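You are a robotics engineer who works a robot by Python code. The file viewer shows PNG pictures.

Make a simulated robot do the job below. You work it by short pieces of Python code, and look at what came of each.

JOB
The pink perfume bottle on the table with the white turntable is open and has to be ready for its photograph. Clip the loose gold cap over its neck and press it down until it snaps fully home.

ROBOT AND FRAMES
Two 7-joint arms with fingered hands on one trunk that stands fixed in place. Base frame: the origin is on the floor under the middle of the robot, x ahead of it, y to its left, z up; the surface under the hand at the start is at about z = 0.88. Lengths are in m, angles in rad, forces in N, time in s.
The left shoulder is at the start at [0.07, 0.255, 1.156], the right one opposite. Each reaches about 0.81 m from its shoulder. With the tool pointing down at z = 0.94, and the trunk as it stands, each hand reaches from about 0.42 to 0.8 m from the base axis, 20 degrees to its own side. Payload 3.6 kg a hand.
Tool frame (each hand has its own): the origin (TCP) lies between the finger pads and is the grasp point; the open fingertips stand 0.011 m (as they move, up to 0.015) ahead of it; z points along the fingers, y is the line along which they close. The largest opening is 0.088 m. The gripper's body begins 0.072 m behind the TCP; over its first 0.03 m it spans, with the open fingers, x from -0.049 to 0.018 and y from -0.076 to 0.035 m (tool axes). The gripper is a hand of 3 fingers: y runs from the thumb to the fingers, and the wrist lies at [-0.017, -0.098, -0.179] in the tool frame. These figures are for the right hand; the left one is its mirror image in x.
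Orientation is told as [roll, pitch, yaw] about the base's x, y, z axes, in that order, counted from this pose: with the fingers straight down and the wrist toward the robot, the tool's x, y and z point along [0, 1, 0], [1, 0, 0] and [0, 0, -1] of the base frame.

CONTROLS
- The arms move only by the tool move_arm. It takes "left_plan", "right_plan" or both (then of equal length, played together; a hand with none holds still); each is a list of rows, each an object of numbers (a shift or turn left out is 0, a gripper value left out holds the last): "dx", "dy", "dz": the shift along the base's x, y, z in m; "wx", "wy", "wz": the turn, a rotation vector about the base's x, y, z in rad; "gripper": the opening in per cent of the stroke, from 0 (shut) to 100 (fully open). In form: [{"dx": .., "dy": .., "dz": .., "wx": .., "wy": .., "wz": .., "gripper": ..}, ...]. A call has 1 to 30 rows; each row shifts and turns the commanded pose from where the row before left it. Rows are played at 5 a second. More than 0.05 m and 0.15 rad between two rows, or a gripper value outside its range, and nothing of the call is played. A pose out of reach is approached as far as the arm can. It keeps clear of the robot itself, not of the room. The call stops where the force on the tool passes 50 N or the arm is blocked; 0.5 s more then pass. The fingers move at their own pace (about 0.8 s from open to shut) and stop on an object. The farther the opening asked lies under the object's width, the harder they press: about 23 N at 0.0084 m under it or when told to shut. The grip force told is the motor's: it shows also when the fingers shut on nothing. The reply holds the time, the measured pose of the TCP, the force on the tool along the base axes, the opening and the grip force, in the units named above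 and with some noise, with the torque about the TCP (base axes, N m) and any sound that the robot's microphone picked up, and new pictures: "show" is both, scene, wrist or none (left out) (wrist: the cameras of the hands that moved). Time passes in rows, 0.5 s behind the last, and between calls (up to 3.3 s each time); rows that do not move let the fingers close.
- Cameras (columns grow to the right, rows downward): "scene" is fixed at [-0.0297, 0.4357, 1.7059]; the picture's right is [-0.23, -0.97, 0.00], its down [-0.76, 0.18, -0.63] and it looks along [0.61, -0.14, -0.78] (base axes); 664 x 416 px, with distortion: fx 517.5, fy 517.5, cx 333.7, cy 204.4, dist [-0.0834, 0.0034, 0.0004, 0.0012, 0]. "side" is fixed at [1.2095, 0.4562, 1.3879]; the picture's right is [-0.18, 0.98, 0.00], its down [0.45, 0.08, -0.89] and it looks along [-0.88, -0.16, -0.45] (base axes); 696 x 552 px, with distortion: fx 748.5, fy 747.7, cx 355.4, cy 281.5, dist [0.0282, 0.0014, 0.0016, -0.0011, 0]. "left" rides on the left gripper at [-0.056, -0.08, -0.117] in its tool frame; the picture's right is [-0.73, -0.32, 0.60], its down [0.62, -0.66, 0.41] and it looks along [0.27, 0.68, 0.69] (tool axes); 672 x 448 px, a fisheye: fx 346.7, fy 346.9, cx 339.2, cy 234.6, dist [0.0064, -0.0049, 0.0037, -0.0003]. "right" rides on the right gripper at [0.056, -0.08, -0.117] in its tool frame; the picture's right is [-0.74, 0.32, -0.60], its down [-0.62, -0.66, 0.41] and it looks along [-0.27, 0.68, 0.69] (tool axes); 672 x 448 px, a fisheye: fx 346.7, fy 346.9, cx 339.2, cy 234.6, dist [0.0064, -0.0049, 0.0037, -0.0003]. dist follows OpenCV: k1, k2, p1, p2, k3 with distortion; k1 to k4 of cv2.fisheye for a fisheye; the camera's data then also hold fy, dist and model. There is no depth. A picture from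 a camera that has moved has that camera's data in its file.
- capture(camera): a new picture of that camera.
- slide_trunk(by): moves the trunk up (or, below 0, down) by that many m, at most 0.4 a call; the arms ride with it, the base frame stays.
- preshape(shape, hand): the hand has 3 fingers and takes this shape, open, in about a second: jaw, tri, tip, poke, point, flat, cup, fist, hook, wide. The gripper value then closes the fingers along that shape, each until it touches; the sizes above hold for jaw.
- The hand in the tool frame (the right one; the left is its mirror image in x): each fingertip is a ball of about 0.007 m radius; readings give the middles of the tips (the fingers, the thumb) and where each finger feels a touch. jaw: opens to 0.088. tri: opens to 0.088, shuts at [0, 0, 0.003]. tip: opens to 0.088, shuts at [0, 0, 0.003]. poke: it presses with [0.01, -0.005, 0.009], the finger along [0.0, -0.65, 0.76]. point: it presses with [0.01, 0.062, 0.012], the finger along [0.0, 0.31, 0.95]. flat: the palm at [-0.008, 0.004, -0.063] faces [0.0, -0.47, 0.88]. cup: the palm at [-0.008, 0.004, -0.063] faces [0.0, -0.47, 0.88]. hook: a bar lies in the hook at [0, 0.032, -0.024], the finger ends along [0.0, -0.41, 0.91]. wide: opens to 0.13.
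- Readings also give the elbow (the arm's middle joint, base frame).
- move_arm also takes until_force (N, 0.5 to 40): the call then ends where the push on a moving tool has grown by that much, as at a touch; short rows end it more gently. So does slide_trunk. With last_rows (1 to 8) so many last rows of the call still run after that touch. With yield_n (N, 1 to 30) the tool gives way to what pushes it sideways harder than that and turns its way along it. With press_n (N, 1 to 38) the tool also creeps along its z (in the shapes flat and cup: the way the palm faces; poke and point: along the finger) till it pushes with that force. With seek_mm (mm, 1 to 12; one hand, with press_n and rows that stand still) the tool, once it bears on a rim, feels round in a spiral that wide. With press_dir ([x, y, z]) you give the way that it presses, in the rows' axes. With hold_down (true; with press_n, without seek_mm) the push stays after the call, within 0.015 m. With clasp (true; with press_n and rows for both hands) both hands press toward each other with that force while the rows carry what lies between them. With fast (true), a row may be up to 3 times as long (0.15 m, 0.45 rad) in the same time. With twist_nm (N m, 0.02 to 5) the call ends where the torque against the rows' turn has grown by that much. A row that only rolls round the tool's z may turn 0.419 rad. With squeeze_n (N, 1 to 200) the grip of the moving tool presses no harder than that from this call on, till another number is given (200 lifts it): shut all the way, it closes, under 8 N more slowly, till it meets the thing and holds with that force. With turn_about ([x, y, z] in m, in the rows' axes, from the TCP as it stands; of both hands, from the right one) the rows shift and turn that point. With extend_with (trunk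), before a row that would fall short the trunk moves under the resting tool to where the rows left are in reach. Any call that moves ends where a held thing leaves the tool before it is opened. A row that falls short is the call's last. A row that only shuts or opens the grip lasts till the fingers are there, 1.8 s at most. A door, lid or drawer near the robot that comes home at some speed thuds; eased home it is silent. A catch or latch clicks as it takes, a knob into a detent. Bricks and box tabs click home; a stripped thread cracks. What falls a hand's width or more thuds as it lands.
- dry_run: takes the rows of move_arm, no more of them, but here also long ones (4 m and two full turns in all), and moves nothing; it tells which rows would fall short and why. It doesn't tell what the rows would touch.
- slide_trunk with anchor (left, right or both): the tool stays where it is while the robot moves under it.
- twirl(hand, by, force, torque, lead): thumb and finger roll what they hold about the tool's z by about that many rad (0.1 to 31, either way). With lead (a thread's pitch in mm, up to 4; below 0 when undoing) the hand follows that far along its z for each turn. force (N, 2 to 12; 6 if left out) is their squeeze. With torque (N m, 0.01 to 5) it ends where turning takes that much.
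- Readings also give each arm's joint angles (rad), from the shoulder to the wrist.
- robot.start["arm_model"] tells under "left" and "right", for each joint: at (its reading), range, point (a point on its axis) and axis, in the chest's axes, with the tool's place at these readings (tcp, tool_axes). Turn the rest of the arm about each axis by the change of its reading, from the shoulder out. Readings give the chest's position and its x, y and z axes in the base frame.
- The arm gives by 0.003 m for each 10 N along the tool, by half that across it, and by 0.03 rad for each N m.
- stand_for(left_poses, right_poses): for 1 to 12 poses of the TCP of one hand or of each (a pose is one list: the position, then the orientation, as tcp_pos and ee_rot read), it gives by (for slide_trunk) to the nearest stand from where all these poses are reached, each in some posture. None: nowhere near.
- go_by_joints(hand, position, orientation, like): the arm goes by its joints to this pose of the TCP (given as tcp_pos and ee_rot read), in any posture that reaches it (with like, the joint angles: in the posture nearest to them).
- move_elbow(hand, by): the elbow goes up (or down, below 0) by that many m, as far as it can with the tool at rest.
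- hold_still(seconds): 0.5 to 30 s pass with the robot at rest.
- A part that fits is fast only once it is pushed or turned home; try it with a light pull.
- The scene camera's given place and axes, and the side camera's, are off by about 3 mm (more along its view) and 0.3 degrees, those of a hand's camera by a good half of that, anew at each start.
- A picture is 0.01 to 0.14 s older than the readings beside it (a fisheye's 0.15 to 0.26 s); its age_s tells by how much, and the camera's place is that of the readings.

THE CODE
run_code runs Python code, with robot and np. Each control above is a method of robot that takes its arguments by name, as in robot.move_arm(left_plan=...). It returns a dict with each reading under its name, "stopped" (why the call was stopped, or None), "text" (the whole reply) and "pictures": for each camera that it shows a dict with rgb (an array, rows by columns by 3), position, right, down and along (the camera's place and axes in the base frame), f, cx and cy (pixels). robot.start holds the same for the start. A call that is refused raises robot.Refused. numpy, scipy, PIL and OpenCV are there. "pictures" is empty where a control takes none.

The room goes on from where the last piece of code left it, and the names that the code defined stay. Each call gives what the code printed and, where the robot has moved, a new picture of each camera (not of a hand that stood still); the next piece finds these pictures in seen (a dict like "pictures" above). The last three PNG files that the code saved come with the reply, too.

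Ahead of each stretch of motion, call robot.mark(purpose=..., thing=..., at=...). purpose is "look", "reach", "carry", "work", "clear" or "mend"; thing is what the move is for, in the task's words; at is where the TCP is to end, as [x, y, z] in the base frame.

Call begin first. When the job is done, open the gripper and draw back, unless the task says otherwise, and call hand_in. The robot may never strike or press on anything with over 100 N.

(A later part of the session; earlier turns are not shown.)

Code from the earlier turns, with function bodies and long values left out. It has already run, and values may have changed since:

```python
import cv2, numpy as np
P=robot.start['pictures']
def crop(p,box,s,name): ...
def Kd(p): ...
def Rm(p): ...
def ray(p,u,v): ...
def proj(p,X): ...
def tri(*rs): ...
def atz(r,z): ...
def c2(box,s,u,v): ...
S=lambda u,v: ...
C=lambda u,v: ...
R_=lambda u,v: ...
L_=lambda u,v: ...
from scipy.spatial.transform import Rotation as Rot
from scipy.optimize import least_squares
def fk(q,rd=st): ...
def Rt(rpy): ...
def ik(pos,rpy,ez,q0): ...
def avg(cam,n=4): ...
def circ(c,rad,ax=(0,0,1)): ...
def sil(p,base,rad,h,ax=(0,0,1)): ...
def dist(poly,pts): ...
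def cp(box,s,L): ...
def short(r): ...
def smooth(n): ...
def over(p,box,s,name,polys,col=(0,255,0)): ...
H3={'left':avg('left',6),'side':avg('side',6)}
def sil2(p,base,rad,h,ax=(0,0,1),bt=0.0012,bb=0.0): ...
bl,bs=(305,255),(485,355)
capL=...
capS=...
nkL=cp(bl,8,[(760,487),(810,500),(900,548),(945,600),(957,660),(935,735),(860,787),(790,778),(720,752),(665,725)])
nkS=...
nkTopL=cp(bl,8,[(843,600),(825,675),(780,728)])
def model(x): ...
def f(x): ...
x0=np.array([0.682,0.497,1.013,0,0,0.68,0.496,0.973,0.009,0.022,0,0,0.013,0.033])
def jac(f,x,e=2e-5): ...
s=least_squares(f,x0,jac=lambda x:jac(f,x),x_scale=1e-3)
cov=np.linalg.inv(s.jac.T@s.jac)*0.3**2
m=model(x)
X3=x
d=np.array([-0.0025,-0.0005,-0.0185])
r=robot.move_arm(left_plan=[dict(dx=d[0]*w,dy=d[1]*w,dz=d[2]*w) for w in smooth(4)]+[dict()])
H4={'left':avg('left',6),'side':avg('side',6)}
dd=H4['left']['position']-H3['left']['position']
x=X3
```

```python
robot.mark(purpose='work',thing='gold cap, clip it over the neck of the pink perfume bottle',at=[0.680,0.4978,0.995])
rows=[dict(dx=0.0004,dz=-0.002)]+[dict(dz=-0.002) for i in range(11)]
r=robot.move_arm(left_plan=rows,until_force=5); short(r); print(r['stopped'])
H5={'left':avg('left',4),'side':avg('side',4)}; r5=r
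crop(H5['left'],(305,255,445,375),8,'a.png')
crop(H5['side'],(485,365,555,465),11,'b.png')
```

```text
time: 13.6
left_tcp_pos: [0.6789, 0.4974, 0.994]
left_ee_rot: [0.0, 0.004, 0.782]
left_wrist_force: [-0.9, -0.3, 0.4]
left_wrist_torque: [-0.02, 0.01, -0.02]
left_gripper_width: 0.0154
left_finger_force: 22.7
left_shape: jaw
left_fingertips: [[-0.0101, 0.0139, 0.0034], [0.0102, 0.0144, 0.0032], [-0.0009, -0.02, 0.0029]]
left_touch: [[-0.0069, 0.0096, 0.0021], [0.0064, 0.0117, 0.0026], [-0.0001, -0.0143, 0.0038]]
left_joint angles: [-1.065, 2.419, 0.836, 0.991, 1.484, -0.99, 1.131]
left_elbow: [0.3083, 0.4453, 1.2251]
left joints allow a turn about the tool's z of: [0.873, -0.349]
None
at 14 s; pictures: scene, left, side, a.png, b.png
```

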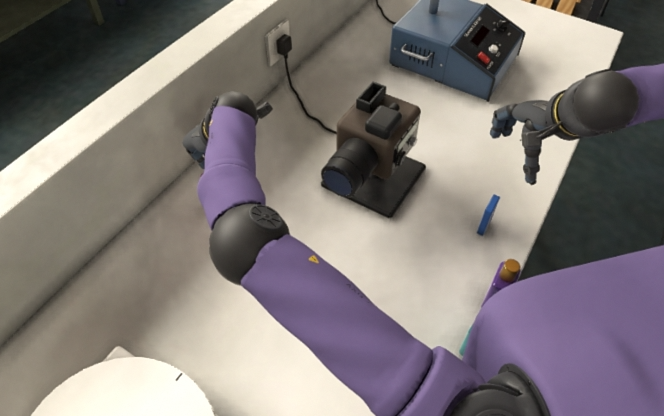

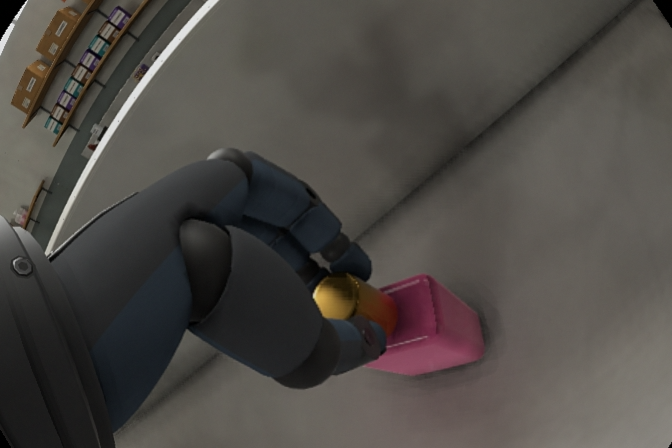

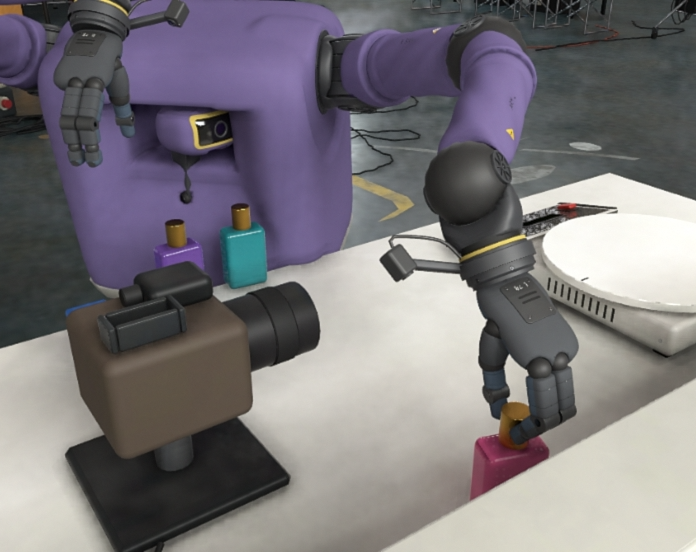

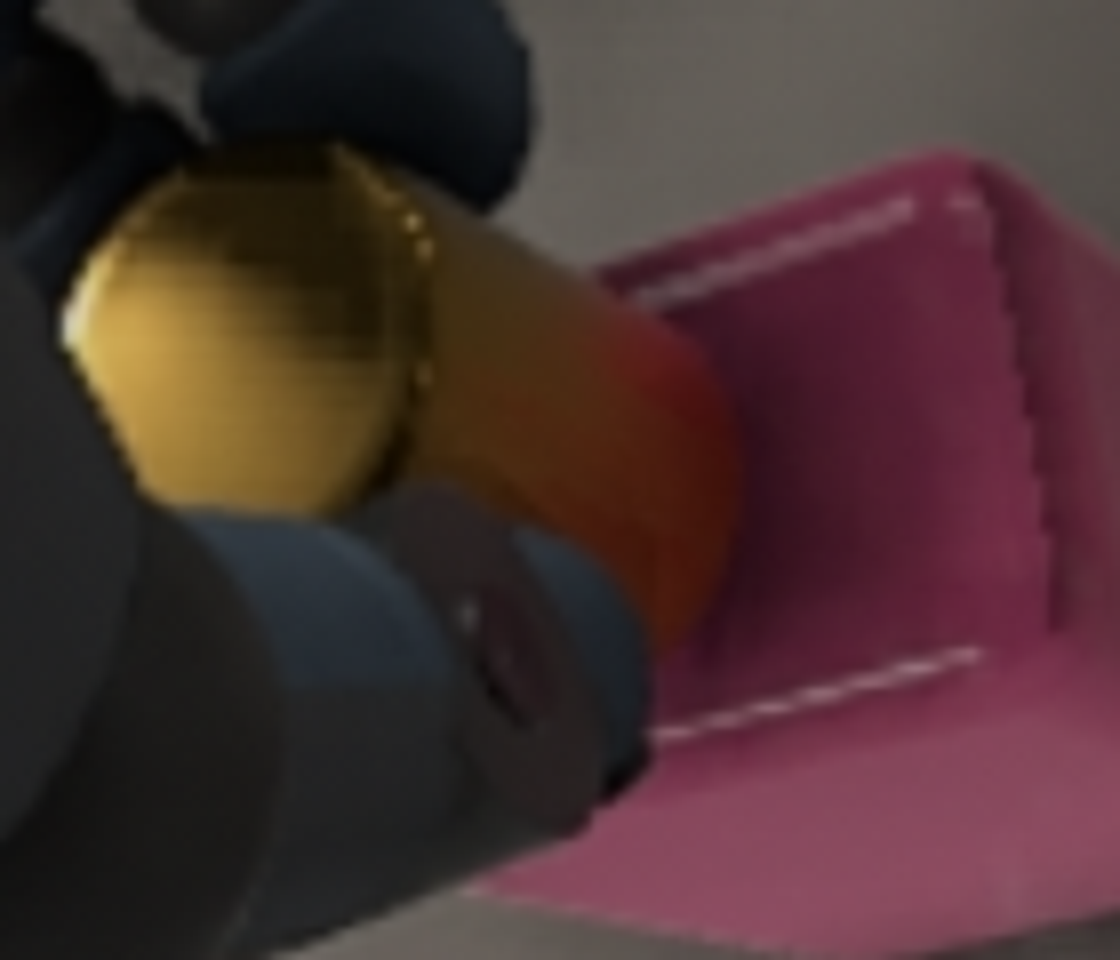

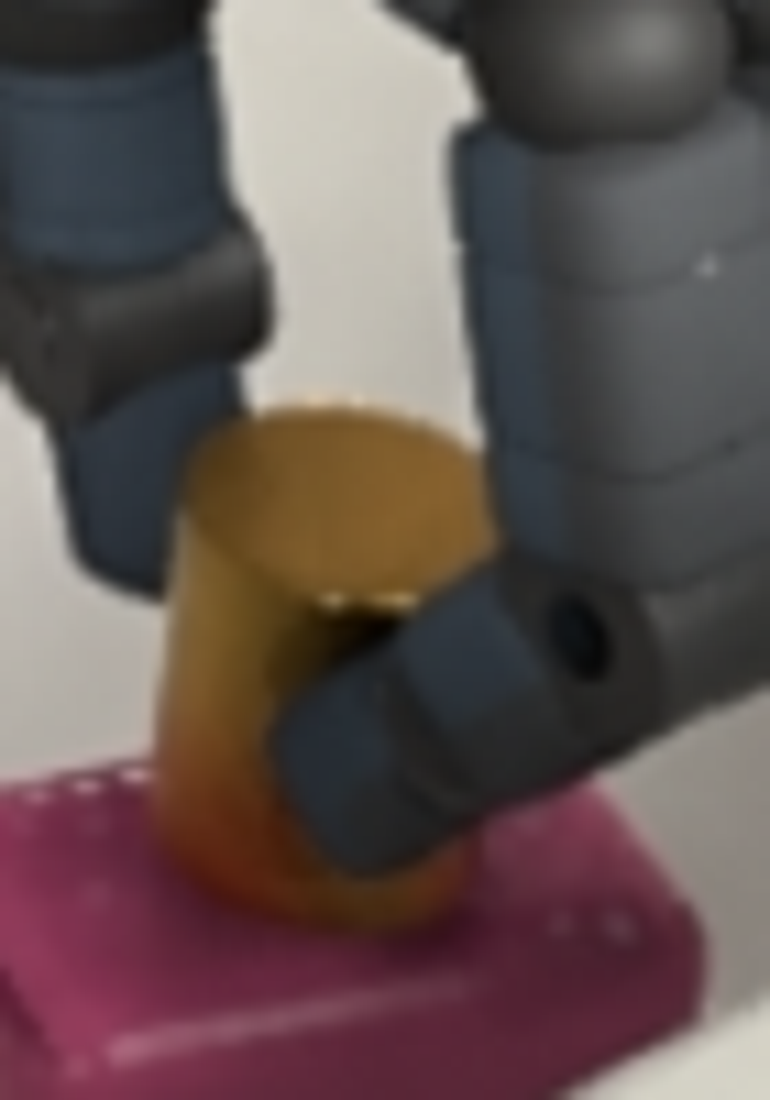

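```python
robot.mark(purpose='work',thing='gold cap, press it down until it snaps home',at=[0.679,0.4975,0.989])
r=robot.move_arm(left_plan=[dict(dz=-0.001) for i in range(13)],until_force=22); short(r); print(r['stopped'])
H6={'left':avg('left',3),'side':avg('side',3)}; r6=r
crop(H6['left'],(305,255,445,375),8,'a.png')
crop(H6['side'],(485,365,555,465),11,'b.png')
```

```text
time: 16.5
left_tcp_pos: [0.6805, 0.4966, 0.9917]
left_ee_rot: [-0.006, -0.008, 0.783]
left_wrist_force: [-0.8, 0.7, 16.2]
left_wrist_torque: [0.02, 0.02, 0.03]
left_gripper_width: 0.0161
left_finger_force: 23.3
left_shape: jaw
left_fingertips: [[-0.0097, 0.013, 0.0031], [0.0103, 0.0125, 0.003], [-0.0011, -0.0188, 0.0014]]
left_touch: [[-0.0072, 0.0097, 0.0028], [0.0075, 0.0105, 0.0027], [0.0008, -0.0138, 0.0017]]
left_joint angles: [-1.079, 2.426, 0.838, 0.979, 1.482, -0.974, 1.138]
left_elbow: [0.3101, 0.4422, 1.2231]
left joints allow a turn about the tool's z of: [0.873, -0.349]
heard: snap
None
at 16 s; pictures: scene, side, a.png, b.png
```

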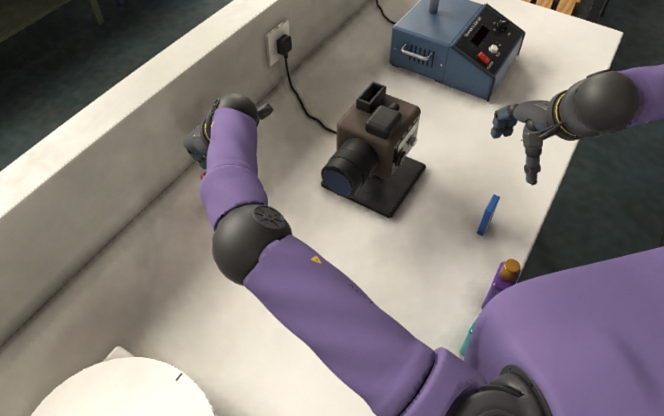

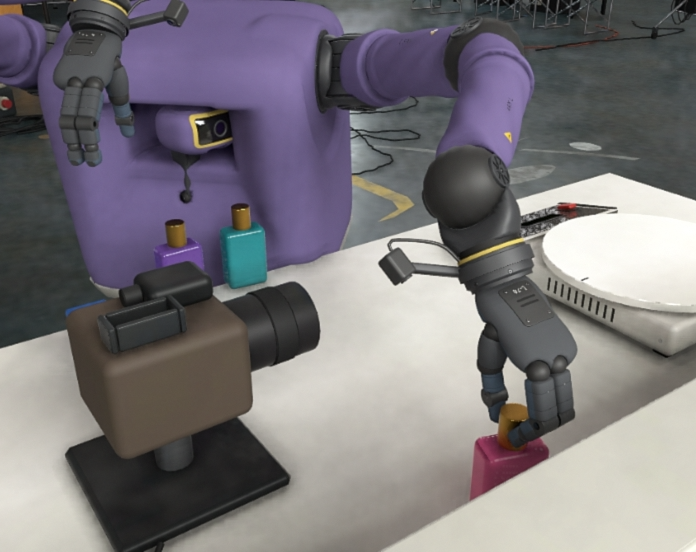

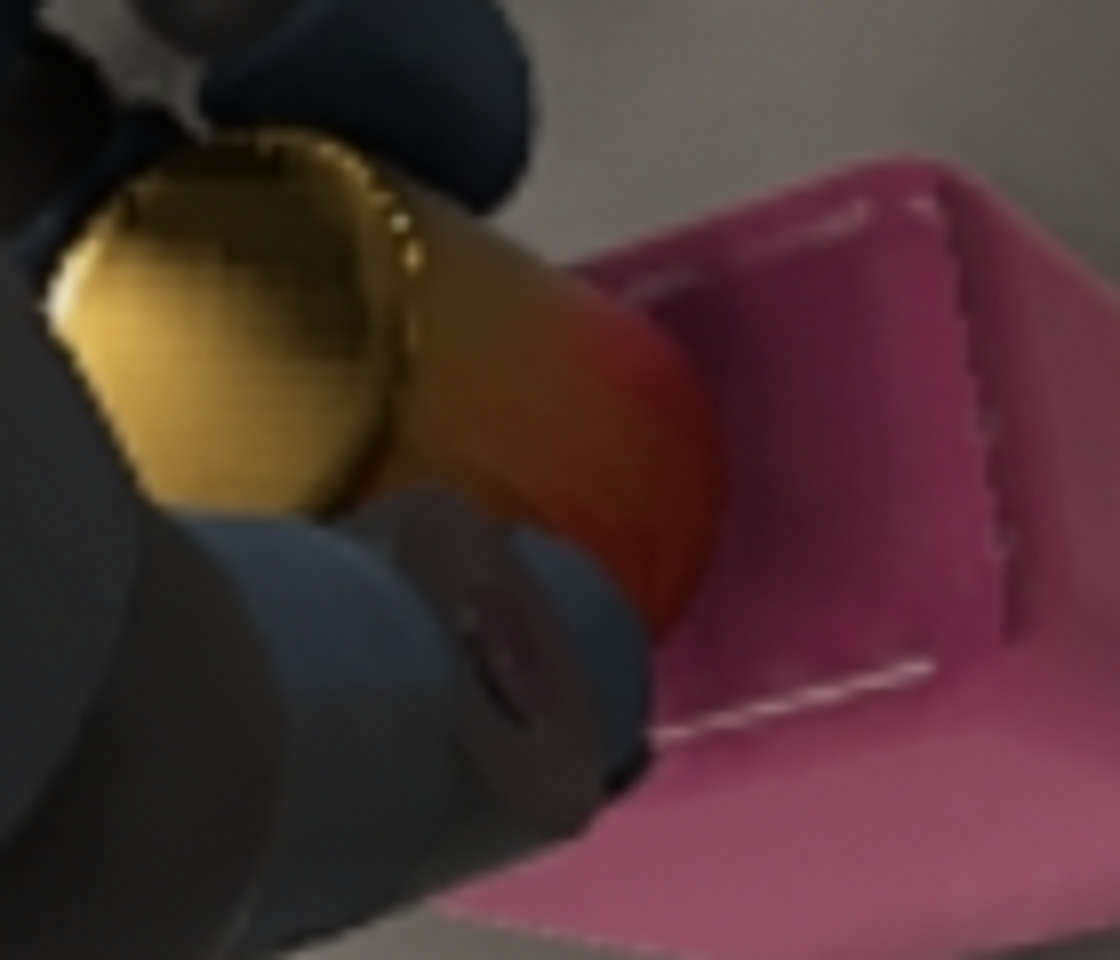

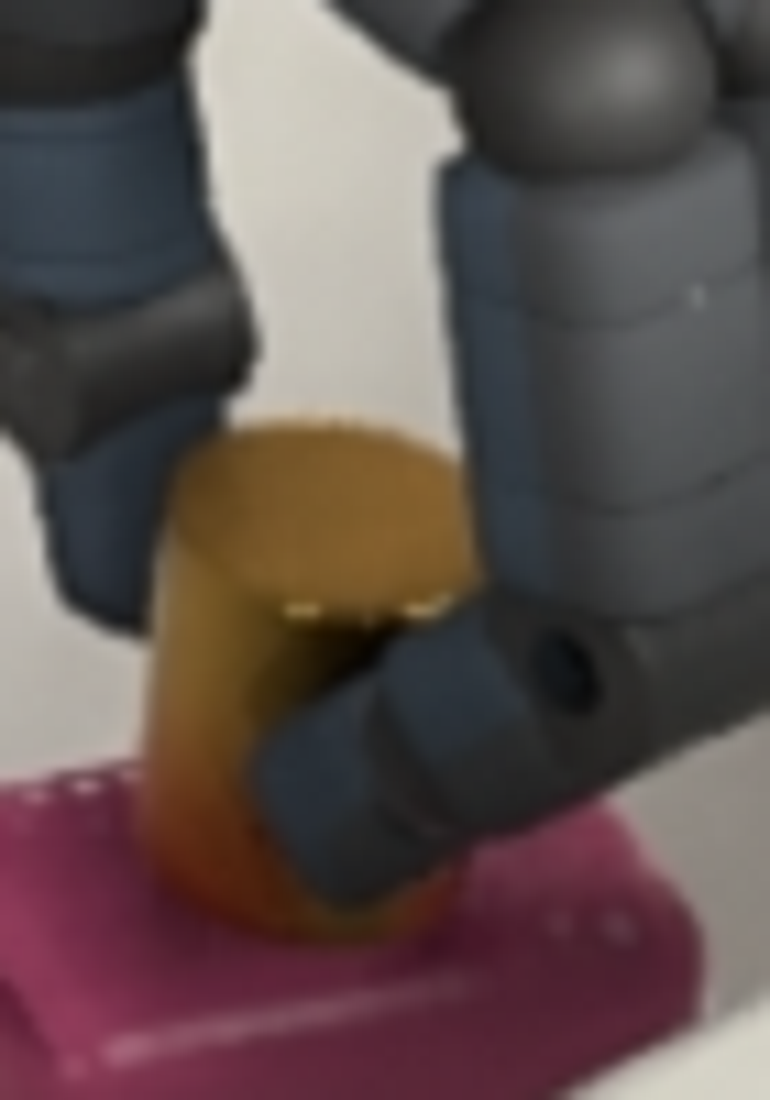

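```python
# rounded box fit of the bottle, from hand pictures and the fixed cameras
def boxpts(c,yaw,a,b,z0,z1,rr):
    dirs=np.array([[np.cos(e)*np.cos(t),np.cos(e)*np.sin(t),np.sin(e)] for e in np.linspace(-np.pi/2,np.pi/2,9) for t in np.linspace(0,2*np.pi,16,endpoint=False)])
    cs=np.array([[i*(a-rr),j*(b-rr),z] for i in(-1,1) for j in(-1,1) for z in(z0+rr,z1-rr)])
    Q=(cs[:,None]+rr*dirs[None]).reshape(-1,3)@Rot.from_euler('z',yaw).as_matrix().T
    return Q+[c[0],c[1],0]
def hull(p,Q):
    q=proj(p,Q); return q[cv2.convexHull(q.astype(np.float32),returnPoints=False).ravel()]
bL=cp((365,290),8,[(320,208),(480,152),(640,102),(700,97),(850,205),(985,305),(1025,440),(1052,570),(1020,630),(780,698),(550,753),(350,722),(140,688),(85,610)])
bS=cp((450,310),5,[(100,940),(112,800),(127,665),(150,640),(250,618),(390,593),(420,598),(460,648),(494,695),(496,725)])
def f(y):
    Q=boxpts(y[:2],*y[2:]); return np.r_[dist(hull(H3['left'],Q),bL),dist(hull(P['side'],Q)+X3[10:12]*1000,bS),(y[5]-0.881)/0.001*.3]
s=least_squares(f,[0.679,0.496,0.47,0.016,0.028,0.881,0.971,0.004],jac=lambda y:jac(f,y),x_scale=1e-3); Y=s.x;print(Y.round(4),s.fun.round(1))
cL=cp(bl,8,[(46,305),(75,250),(150,172),(270,127),(340,142),(500,228),(600,285),(680,350),(715,420),(722,480),(705,565),(660,640)])
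cS=cp((485,365),11,[(320,422),(230,435),(175,480),(155,620),(143,740),(137,830),(175,890),(260,935),(340,948),(420,930),(465,885),(440,452)])
def f(z):
    ax=[z[3],z[4],1]; return np.r_[dist(sil2(H6['left'],z[:3],X3[12],X3[13],ax,bb=.0005),cL),dist(sil2(H6['side'],z[:3],X3[12],X3[13],ax,bb=.0005)+X3[10:12]*1000,cS)]
s=least_squares(f,[0.679,0.496,0.971,0,0],jac=lambda y:jac(f,y),x_scale=1e-3);print(s.x.round(4),s.fun.round(1))
crop(H6['side'],(150,195,280,295),8,'a.png')
```

```text
[0.6784 0.4961 0.4554 0.0176 0.0296 0.88   0.9708 0.0068] [ 0.4 -0.1  0.1 -0.3  0.1 -0.4  0.1 -0.  -0.2 -0.3 -0.2  0.3  0.1 -0.3
  0.   0.   0.3  0.4 -0.2 -0.  -0.2  0.1  0.2  0.1 -0.3]
[ 0.6799  0.4961  0.9725 -0.008  -0.0071] [-0.3 -0.1  0.3  0.1  0.2 -0.4 -0.4  0.4  0.3  0.3  0.1 -0.1  0.5  0.4
 -0.  -0.3 -0.3 -0.3  0.1  0.1 -0.   0.1  0.4  0.4]
at 16 s; pictures: a.png
```

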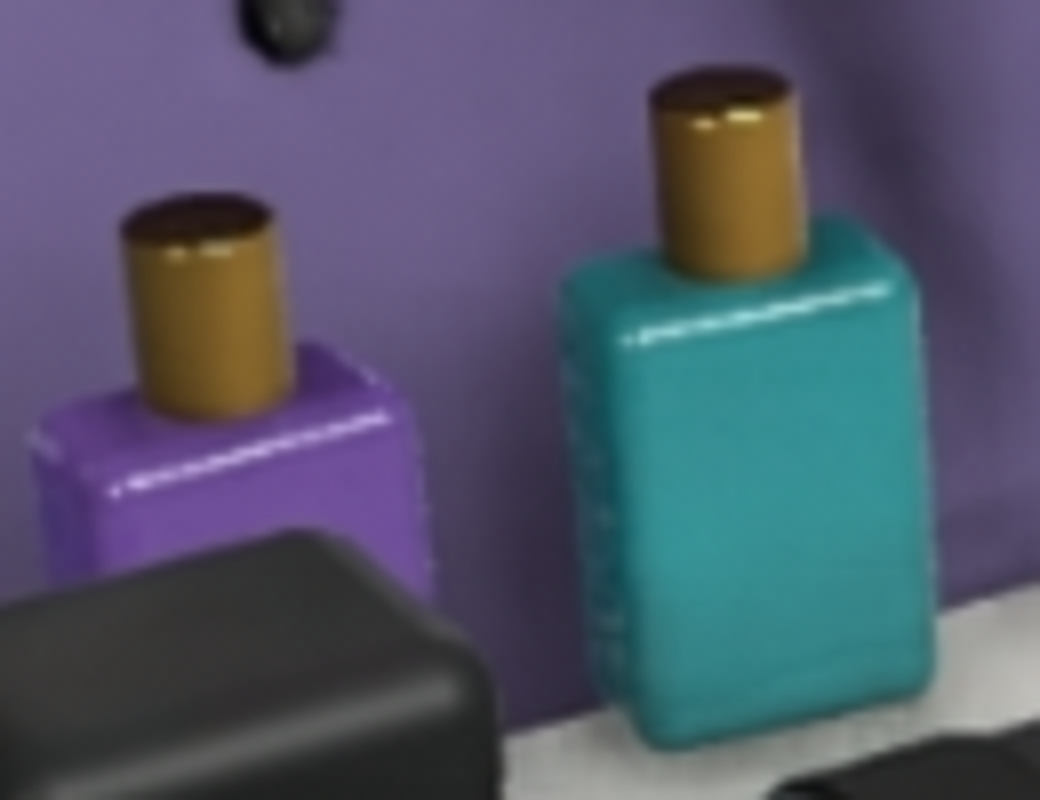

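```python
robot.mark(purpose='work',thing='gold cap, press it fully home',at=[0.680,0.4966,0.990])
r=robot.move_arm(left_plan=[dict(dz=-0.0015) for i in range(5)],until_force=10); short(r); print(r['stopped'])
H7={'left':avg('left',3),'side':avg('side',3)}; r7=r
z=s.x
over(H7['side'],(485,365,555,465),11,'b.png',[sil2(H6['side'],z[:3],X3[12],X3[13],[z[3],z[4],1],bb=.0005)+X3[10:12]*1000])
crop(H7['left'],(305,255,445,375),8,'a.png')
```

```text
time: 17.7
left_tcp_pos: [0.6819, 0.4975, 0.9876]
left_ee_rot: [-0.009, -0.011, 0.784]
left_wrist_force: [-0.3, 0.9, 19.3]
left_wrist_torque: [0.0, -0.02, 0.01]
left_gripper_width: 0.0165
left_finger_force: 23.1
left_shape: jaw
left_fingertips: [[-0.0103, 0.0131, 0.0023], [0.0096, 0.0129, 0.0023], [-0.0011, -0.0188, 0.0014]]
left_touch: [[-0.0071, 0.0098, 0.0022], [0.0069, 0.0102, 0.002], [0.0, -0.0137, 0.0023]]
left_joint angles: [-1.086, 2.424, 0.834, 0.983, 1.475, -0.963, 1.148]
left_elbow: [0.3112, 0.4439, 1.2215]
left joints allow a turn about the tool's z of: [0.698, -0.349]
None
at 18 s; pictures: scene, left, side, b.png, a.png
```

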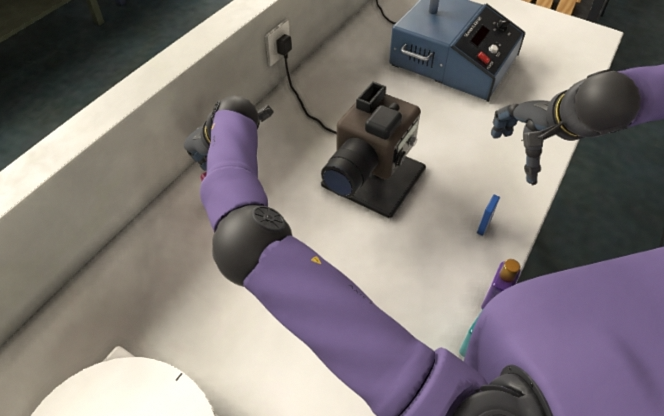

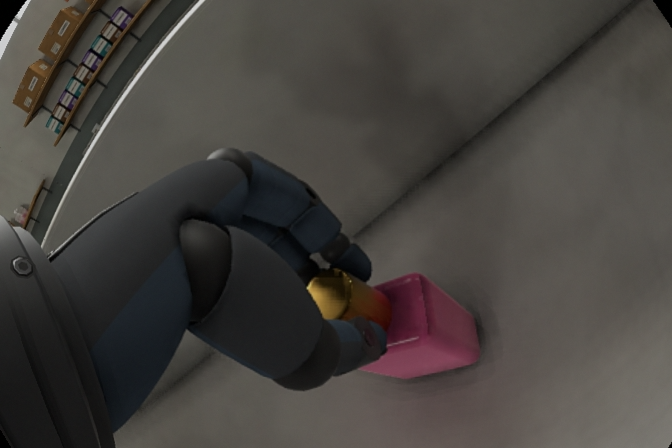

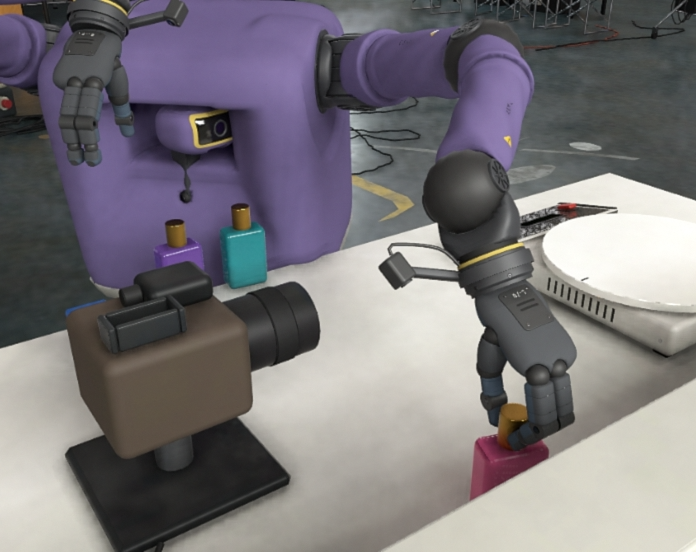

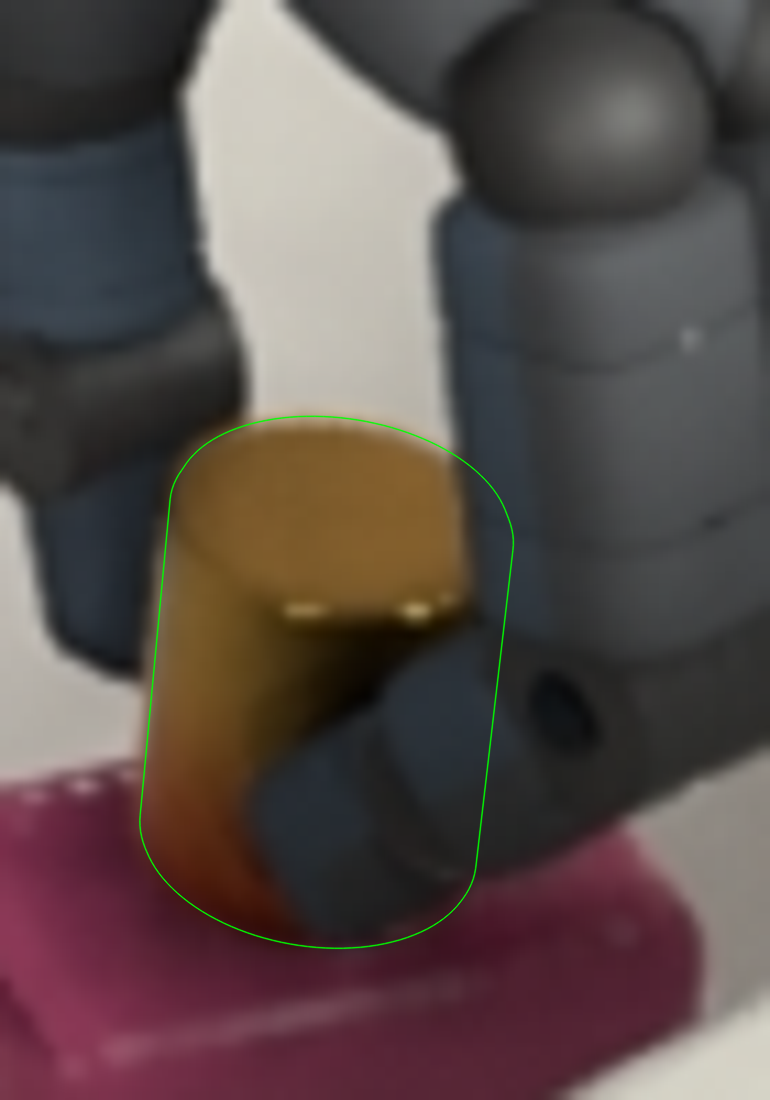

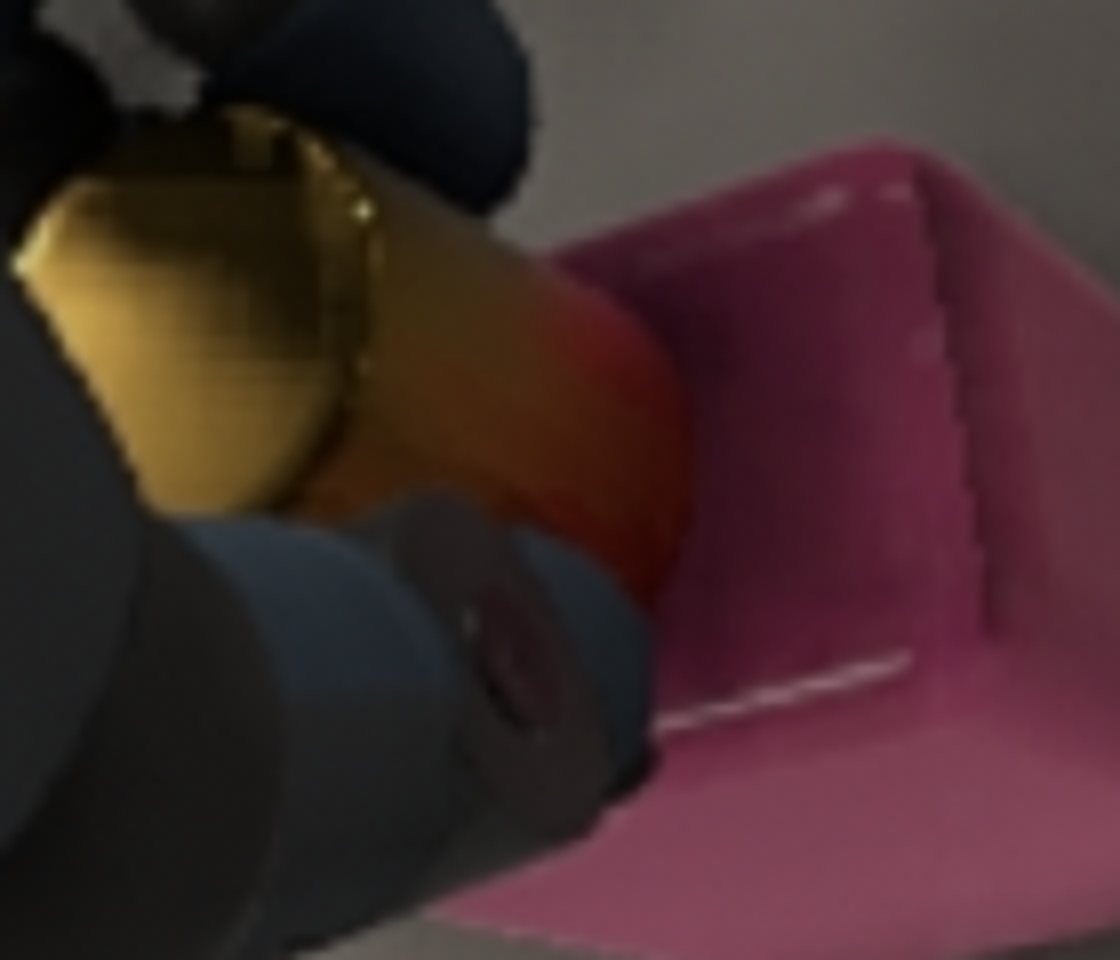

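```python
robot.mark(purpose='clear',thing='capped pink perfume bottle',at=[0.60,0.46,1.09])
rows=[dict(dz=0.005),dict(dz=0.005),dict(dz=0.0035),dict(),dict(gripper=60),dict(dz=0.008,gripper=70),dict(dz=0.018,gripper=85),dict(dz=0.024,gripper=100),
      dict(dx=-0.008,dy=-0.004,dz=0.022),dict(dx=-0.02,dy=-0.009,dz=0.015),dict(dx=-0.025,dy=-0.012,dz=0.009),dict(dx=-0.019,dy=-0.009,dz=0.005),dict(dx=-0.008,dy=-0.004,dz=0.002)]
r=robot.move_arm(left_plan=rows); short(r); print(r['stopped'])
H8={'left':avg('left',5),'side':avg('side',8),'scene':avg('scene',4)}; r8=r
crop(H8['side'],(465,385,565,485),10,'b.png')
u,v=proj(H8['left'],[0.679,0.496,0.96])[0].astype(int); print(u,v)
crop(H8['left'],(u-70,v-70,u+70,v+70),7,'a.png')
```

```text
time: 21.8
left_tcp_pos: [0.5982, 0.46, 1.0902]
left_ee_rot: [0.0, 0.002, 0.781]
left_wrist_force: [-0.9, 0.2, -0.3]
left_wrist_torque: [-0.02, -0.03, 0.01]
left_gripper_width: 0.0813
left_finger_force: 0.0
left_shape: jaw
left_fingertips: [[-0.0097, 0.0507, 0.0031], [0.0101, 0.0523, 0.0024], [-0.0001, -0.0521, 0.0007]]
left_joint angles: [-0.719, 2.222, 0.852, 1.489, 1.372, -1.286, 1.295]
left_elbow: [0.2365, 0.4922, 1.2778]
left joints allow a turn about the tool's z of: [1.92, -1.047]
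None
431 244
at 24 s; pictures: scene, left, side, b.png, a.png
```

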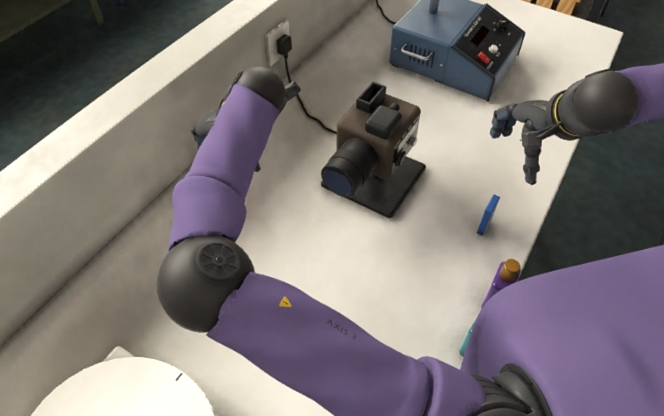

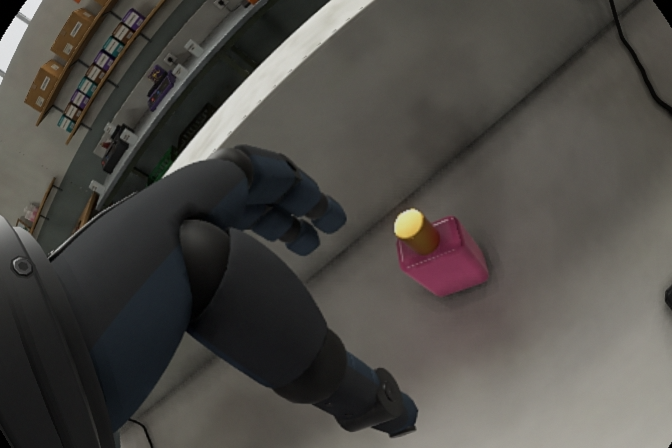

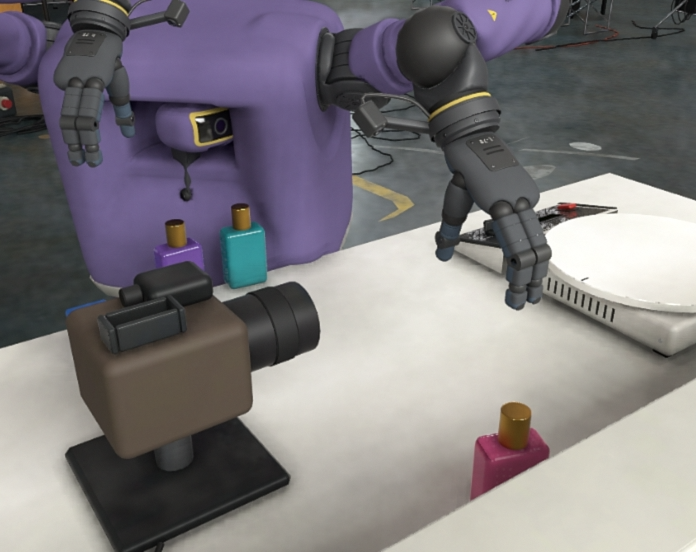

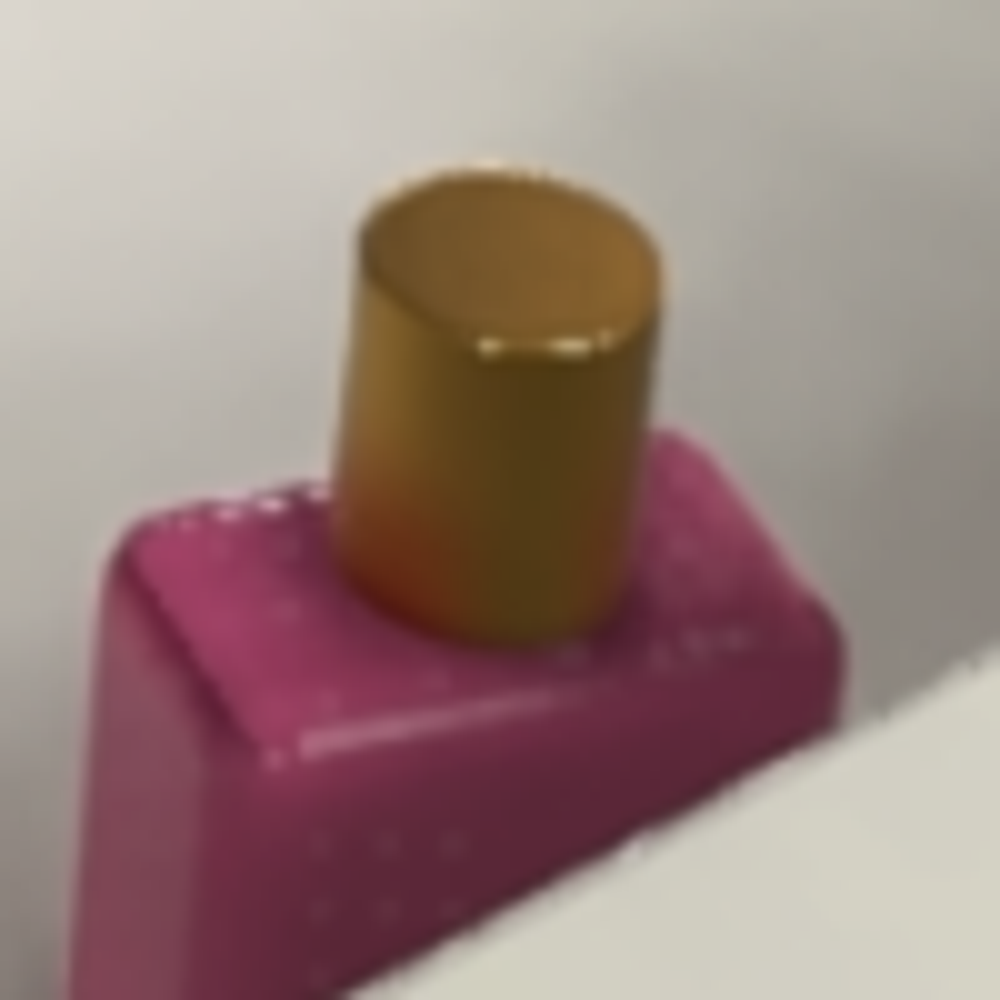

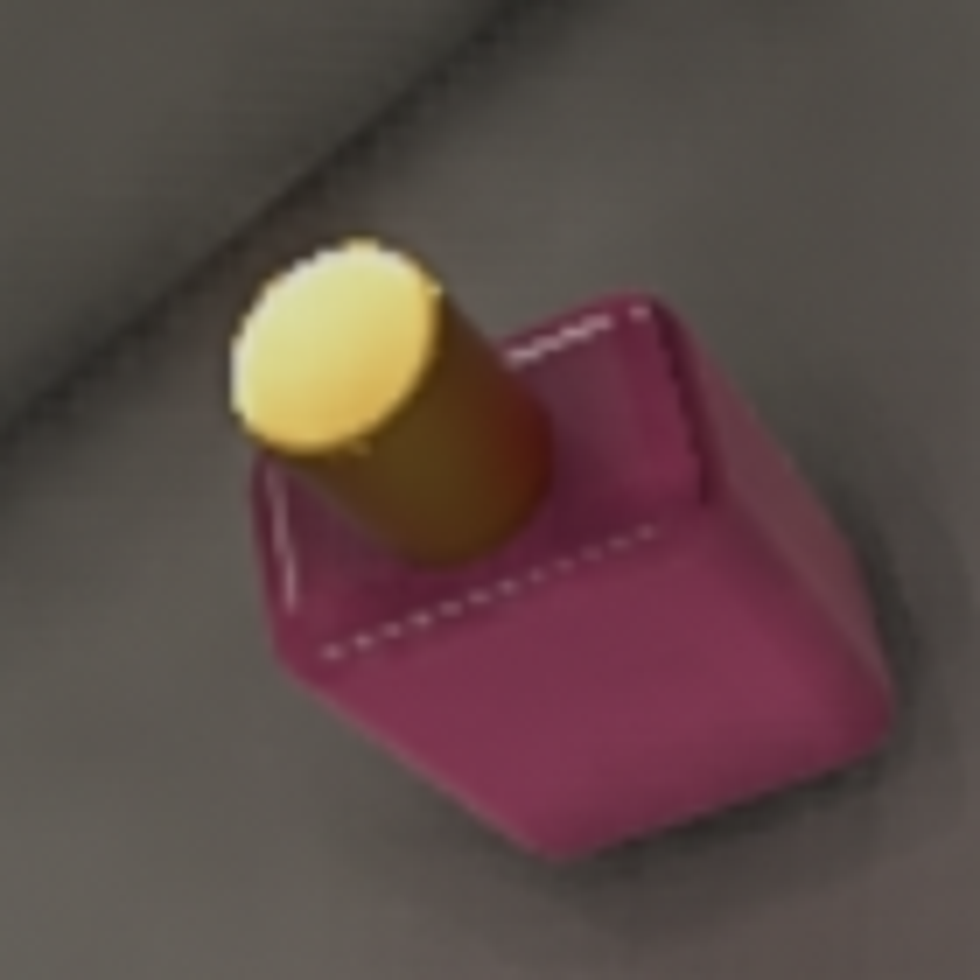

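```python
bl8=(u-70,v-70);bs8=(465,385)
cL=cp(bl8,7,[(232,370),(255,300),(350,240),(415,255),(480,328),(540,400),(555,450),(530,520),(450,568),(390,545),(320,485),(255,435)])
cS=cp(bs8,10,[(490,168),(400,188),(358,240),(342,390),(328,520),(360,590),(440,637),(520,652),(595,632),(635,560),(650,420),(664,280),(620,207)])
bL=cp(bl8,7,[(520,332),(620,290),(665,302),(780,450),(850,570),(893,700),(875,750),(720,808),(560,860),(420,768),(285,670),(252,510)])
bS=cp(bs8,10,[(70,970),(85,780),(102,590),(140,517),(250,492),(670,428),(715,460),(790,570),(843,640),(843,705)])
def f(w):
    Q=boxpts(w[:2],w[2],Y[3],Y[4],w[3]-(Y[6]-Y[5]),w[3],Y[7]); z=w[4:9]; ax=[z[3],z[4],1]; off=w[9:11]*1000
    return np.r_[dist(hull(H8['left'],Q),bL),dist(hull(H8['side'],Q)+off,bS),dist(sil2(H8['left'],z[:3],X3[12],X3[13],ax,bb=.0005),cL),dist(sil2(H8['side'],z[:3],X3[12],X3[13],ax,bb=.0005)+off,cS),(w[9:11]-X3[10:12])*1000*.5]
s=least_squares(f,np.r_[Y[:3],Y[6],0.679,0.496,0.972,0,0,X3[10:12]],jac=lambda y:jac(f,y),x_scale=1e-3);w=s.x;print(w.round(4),s.fun.round(1)); print('cap-bottle',w[4:6]-w[:2],'gap',w[6]-w[3],'bottle shift',w[:3]-Y[:3])
```

```text
[ 6.777e-01  4.962e-01  4.418e-01  9.707e-01  6.779e-01  4.960e-01
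  9.717e-01  1.150e-02 -8.000e-04  1.500e-03 -4.000e-04] [ 0.  -0.1 -0.  -0.3  1.1  0.2  0.1 -0.1 -0.   0.2 -0.   0.2  0.4  0.2
  0.3 -0.2 -0.3 -0.2  0.1  0.8  0.4  0.2 -0.1 -0.2 -0.1 -0.1  0.2  0.4
 -0.1 -0.5 -0.7  0.8  0.6 -0.2 -0.   0.1  0.   0.  -0.   0.6  0.4 -0.2
 -0.3 -0.2  0.1  0.4 -0.1  0.1 -0.3]
cap-bottle [ 0.00022601 -0.0001575 ] gap 0.0009937889842829284 bottle shift [-0.00066439  0.00010825 -0.01365181]
at 24 s; pictures: none, as the robot has not moved
```

Request:
hand_in()

```text
Handed in.
```

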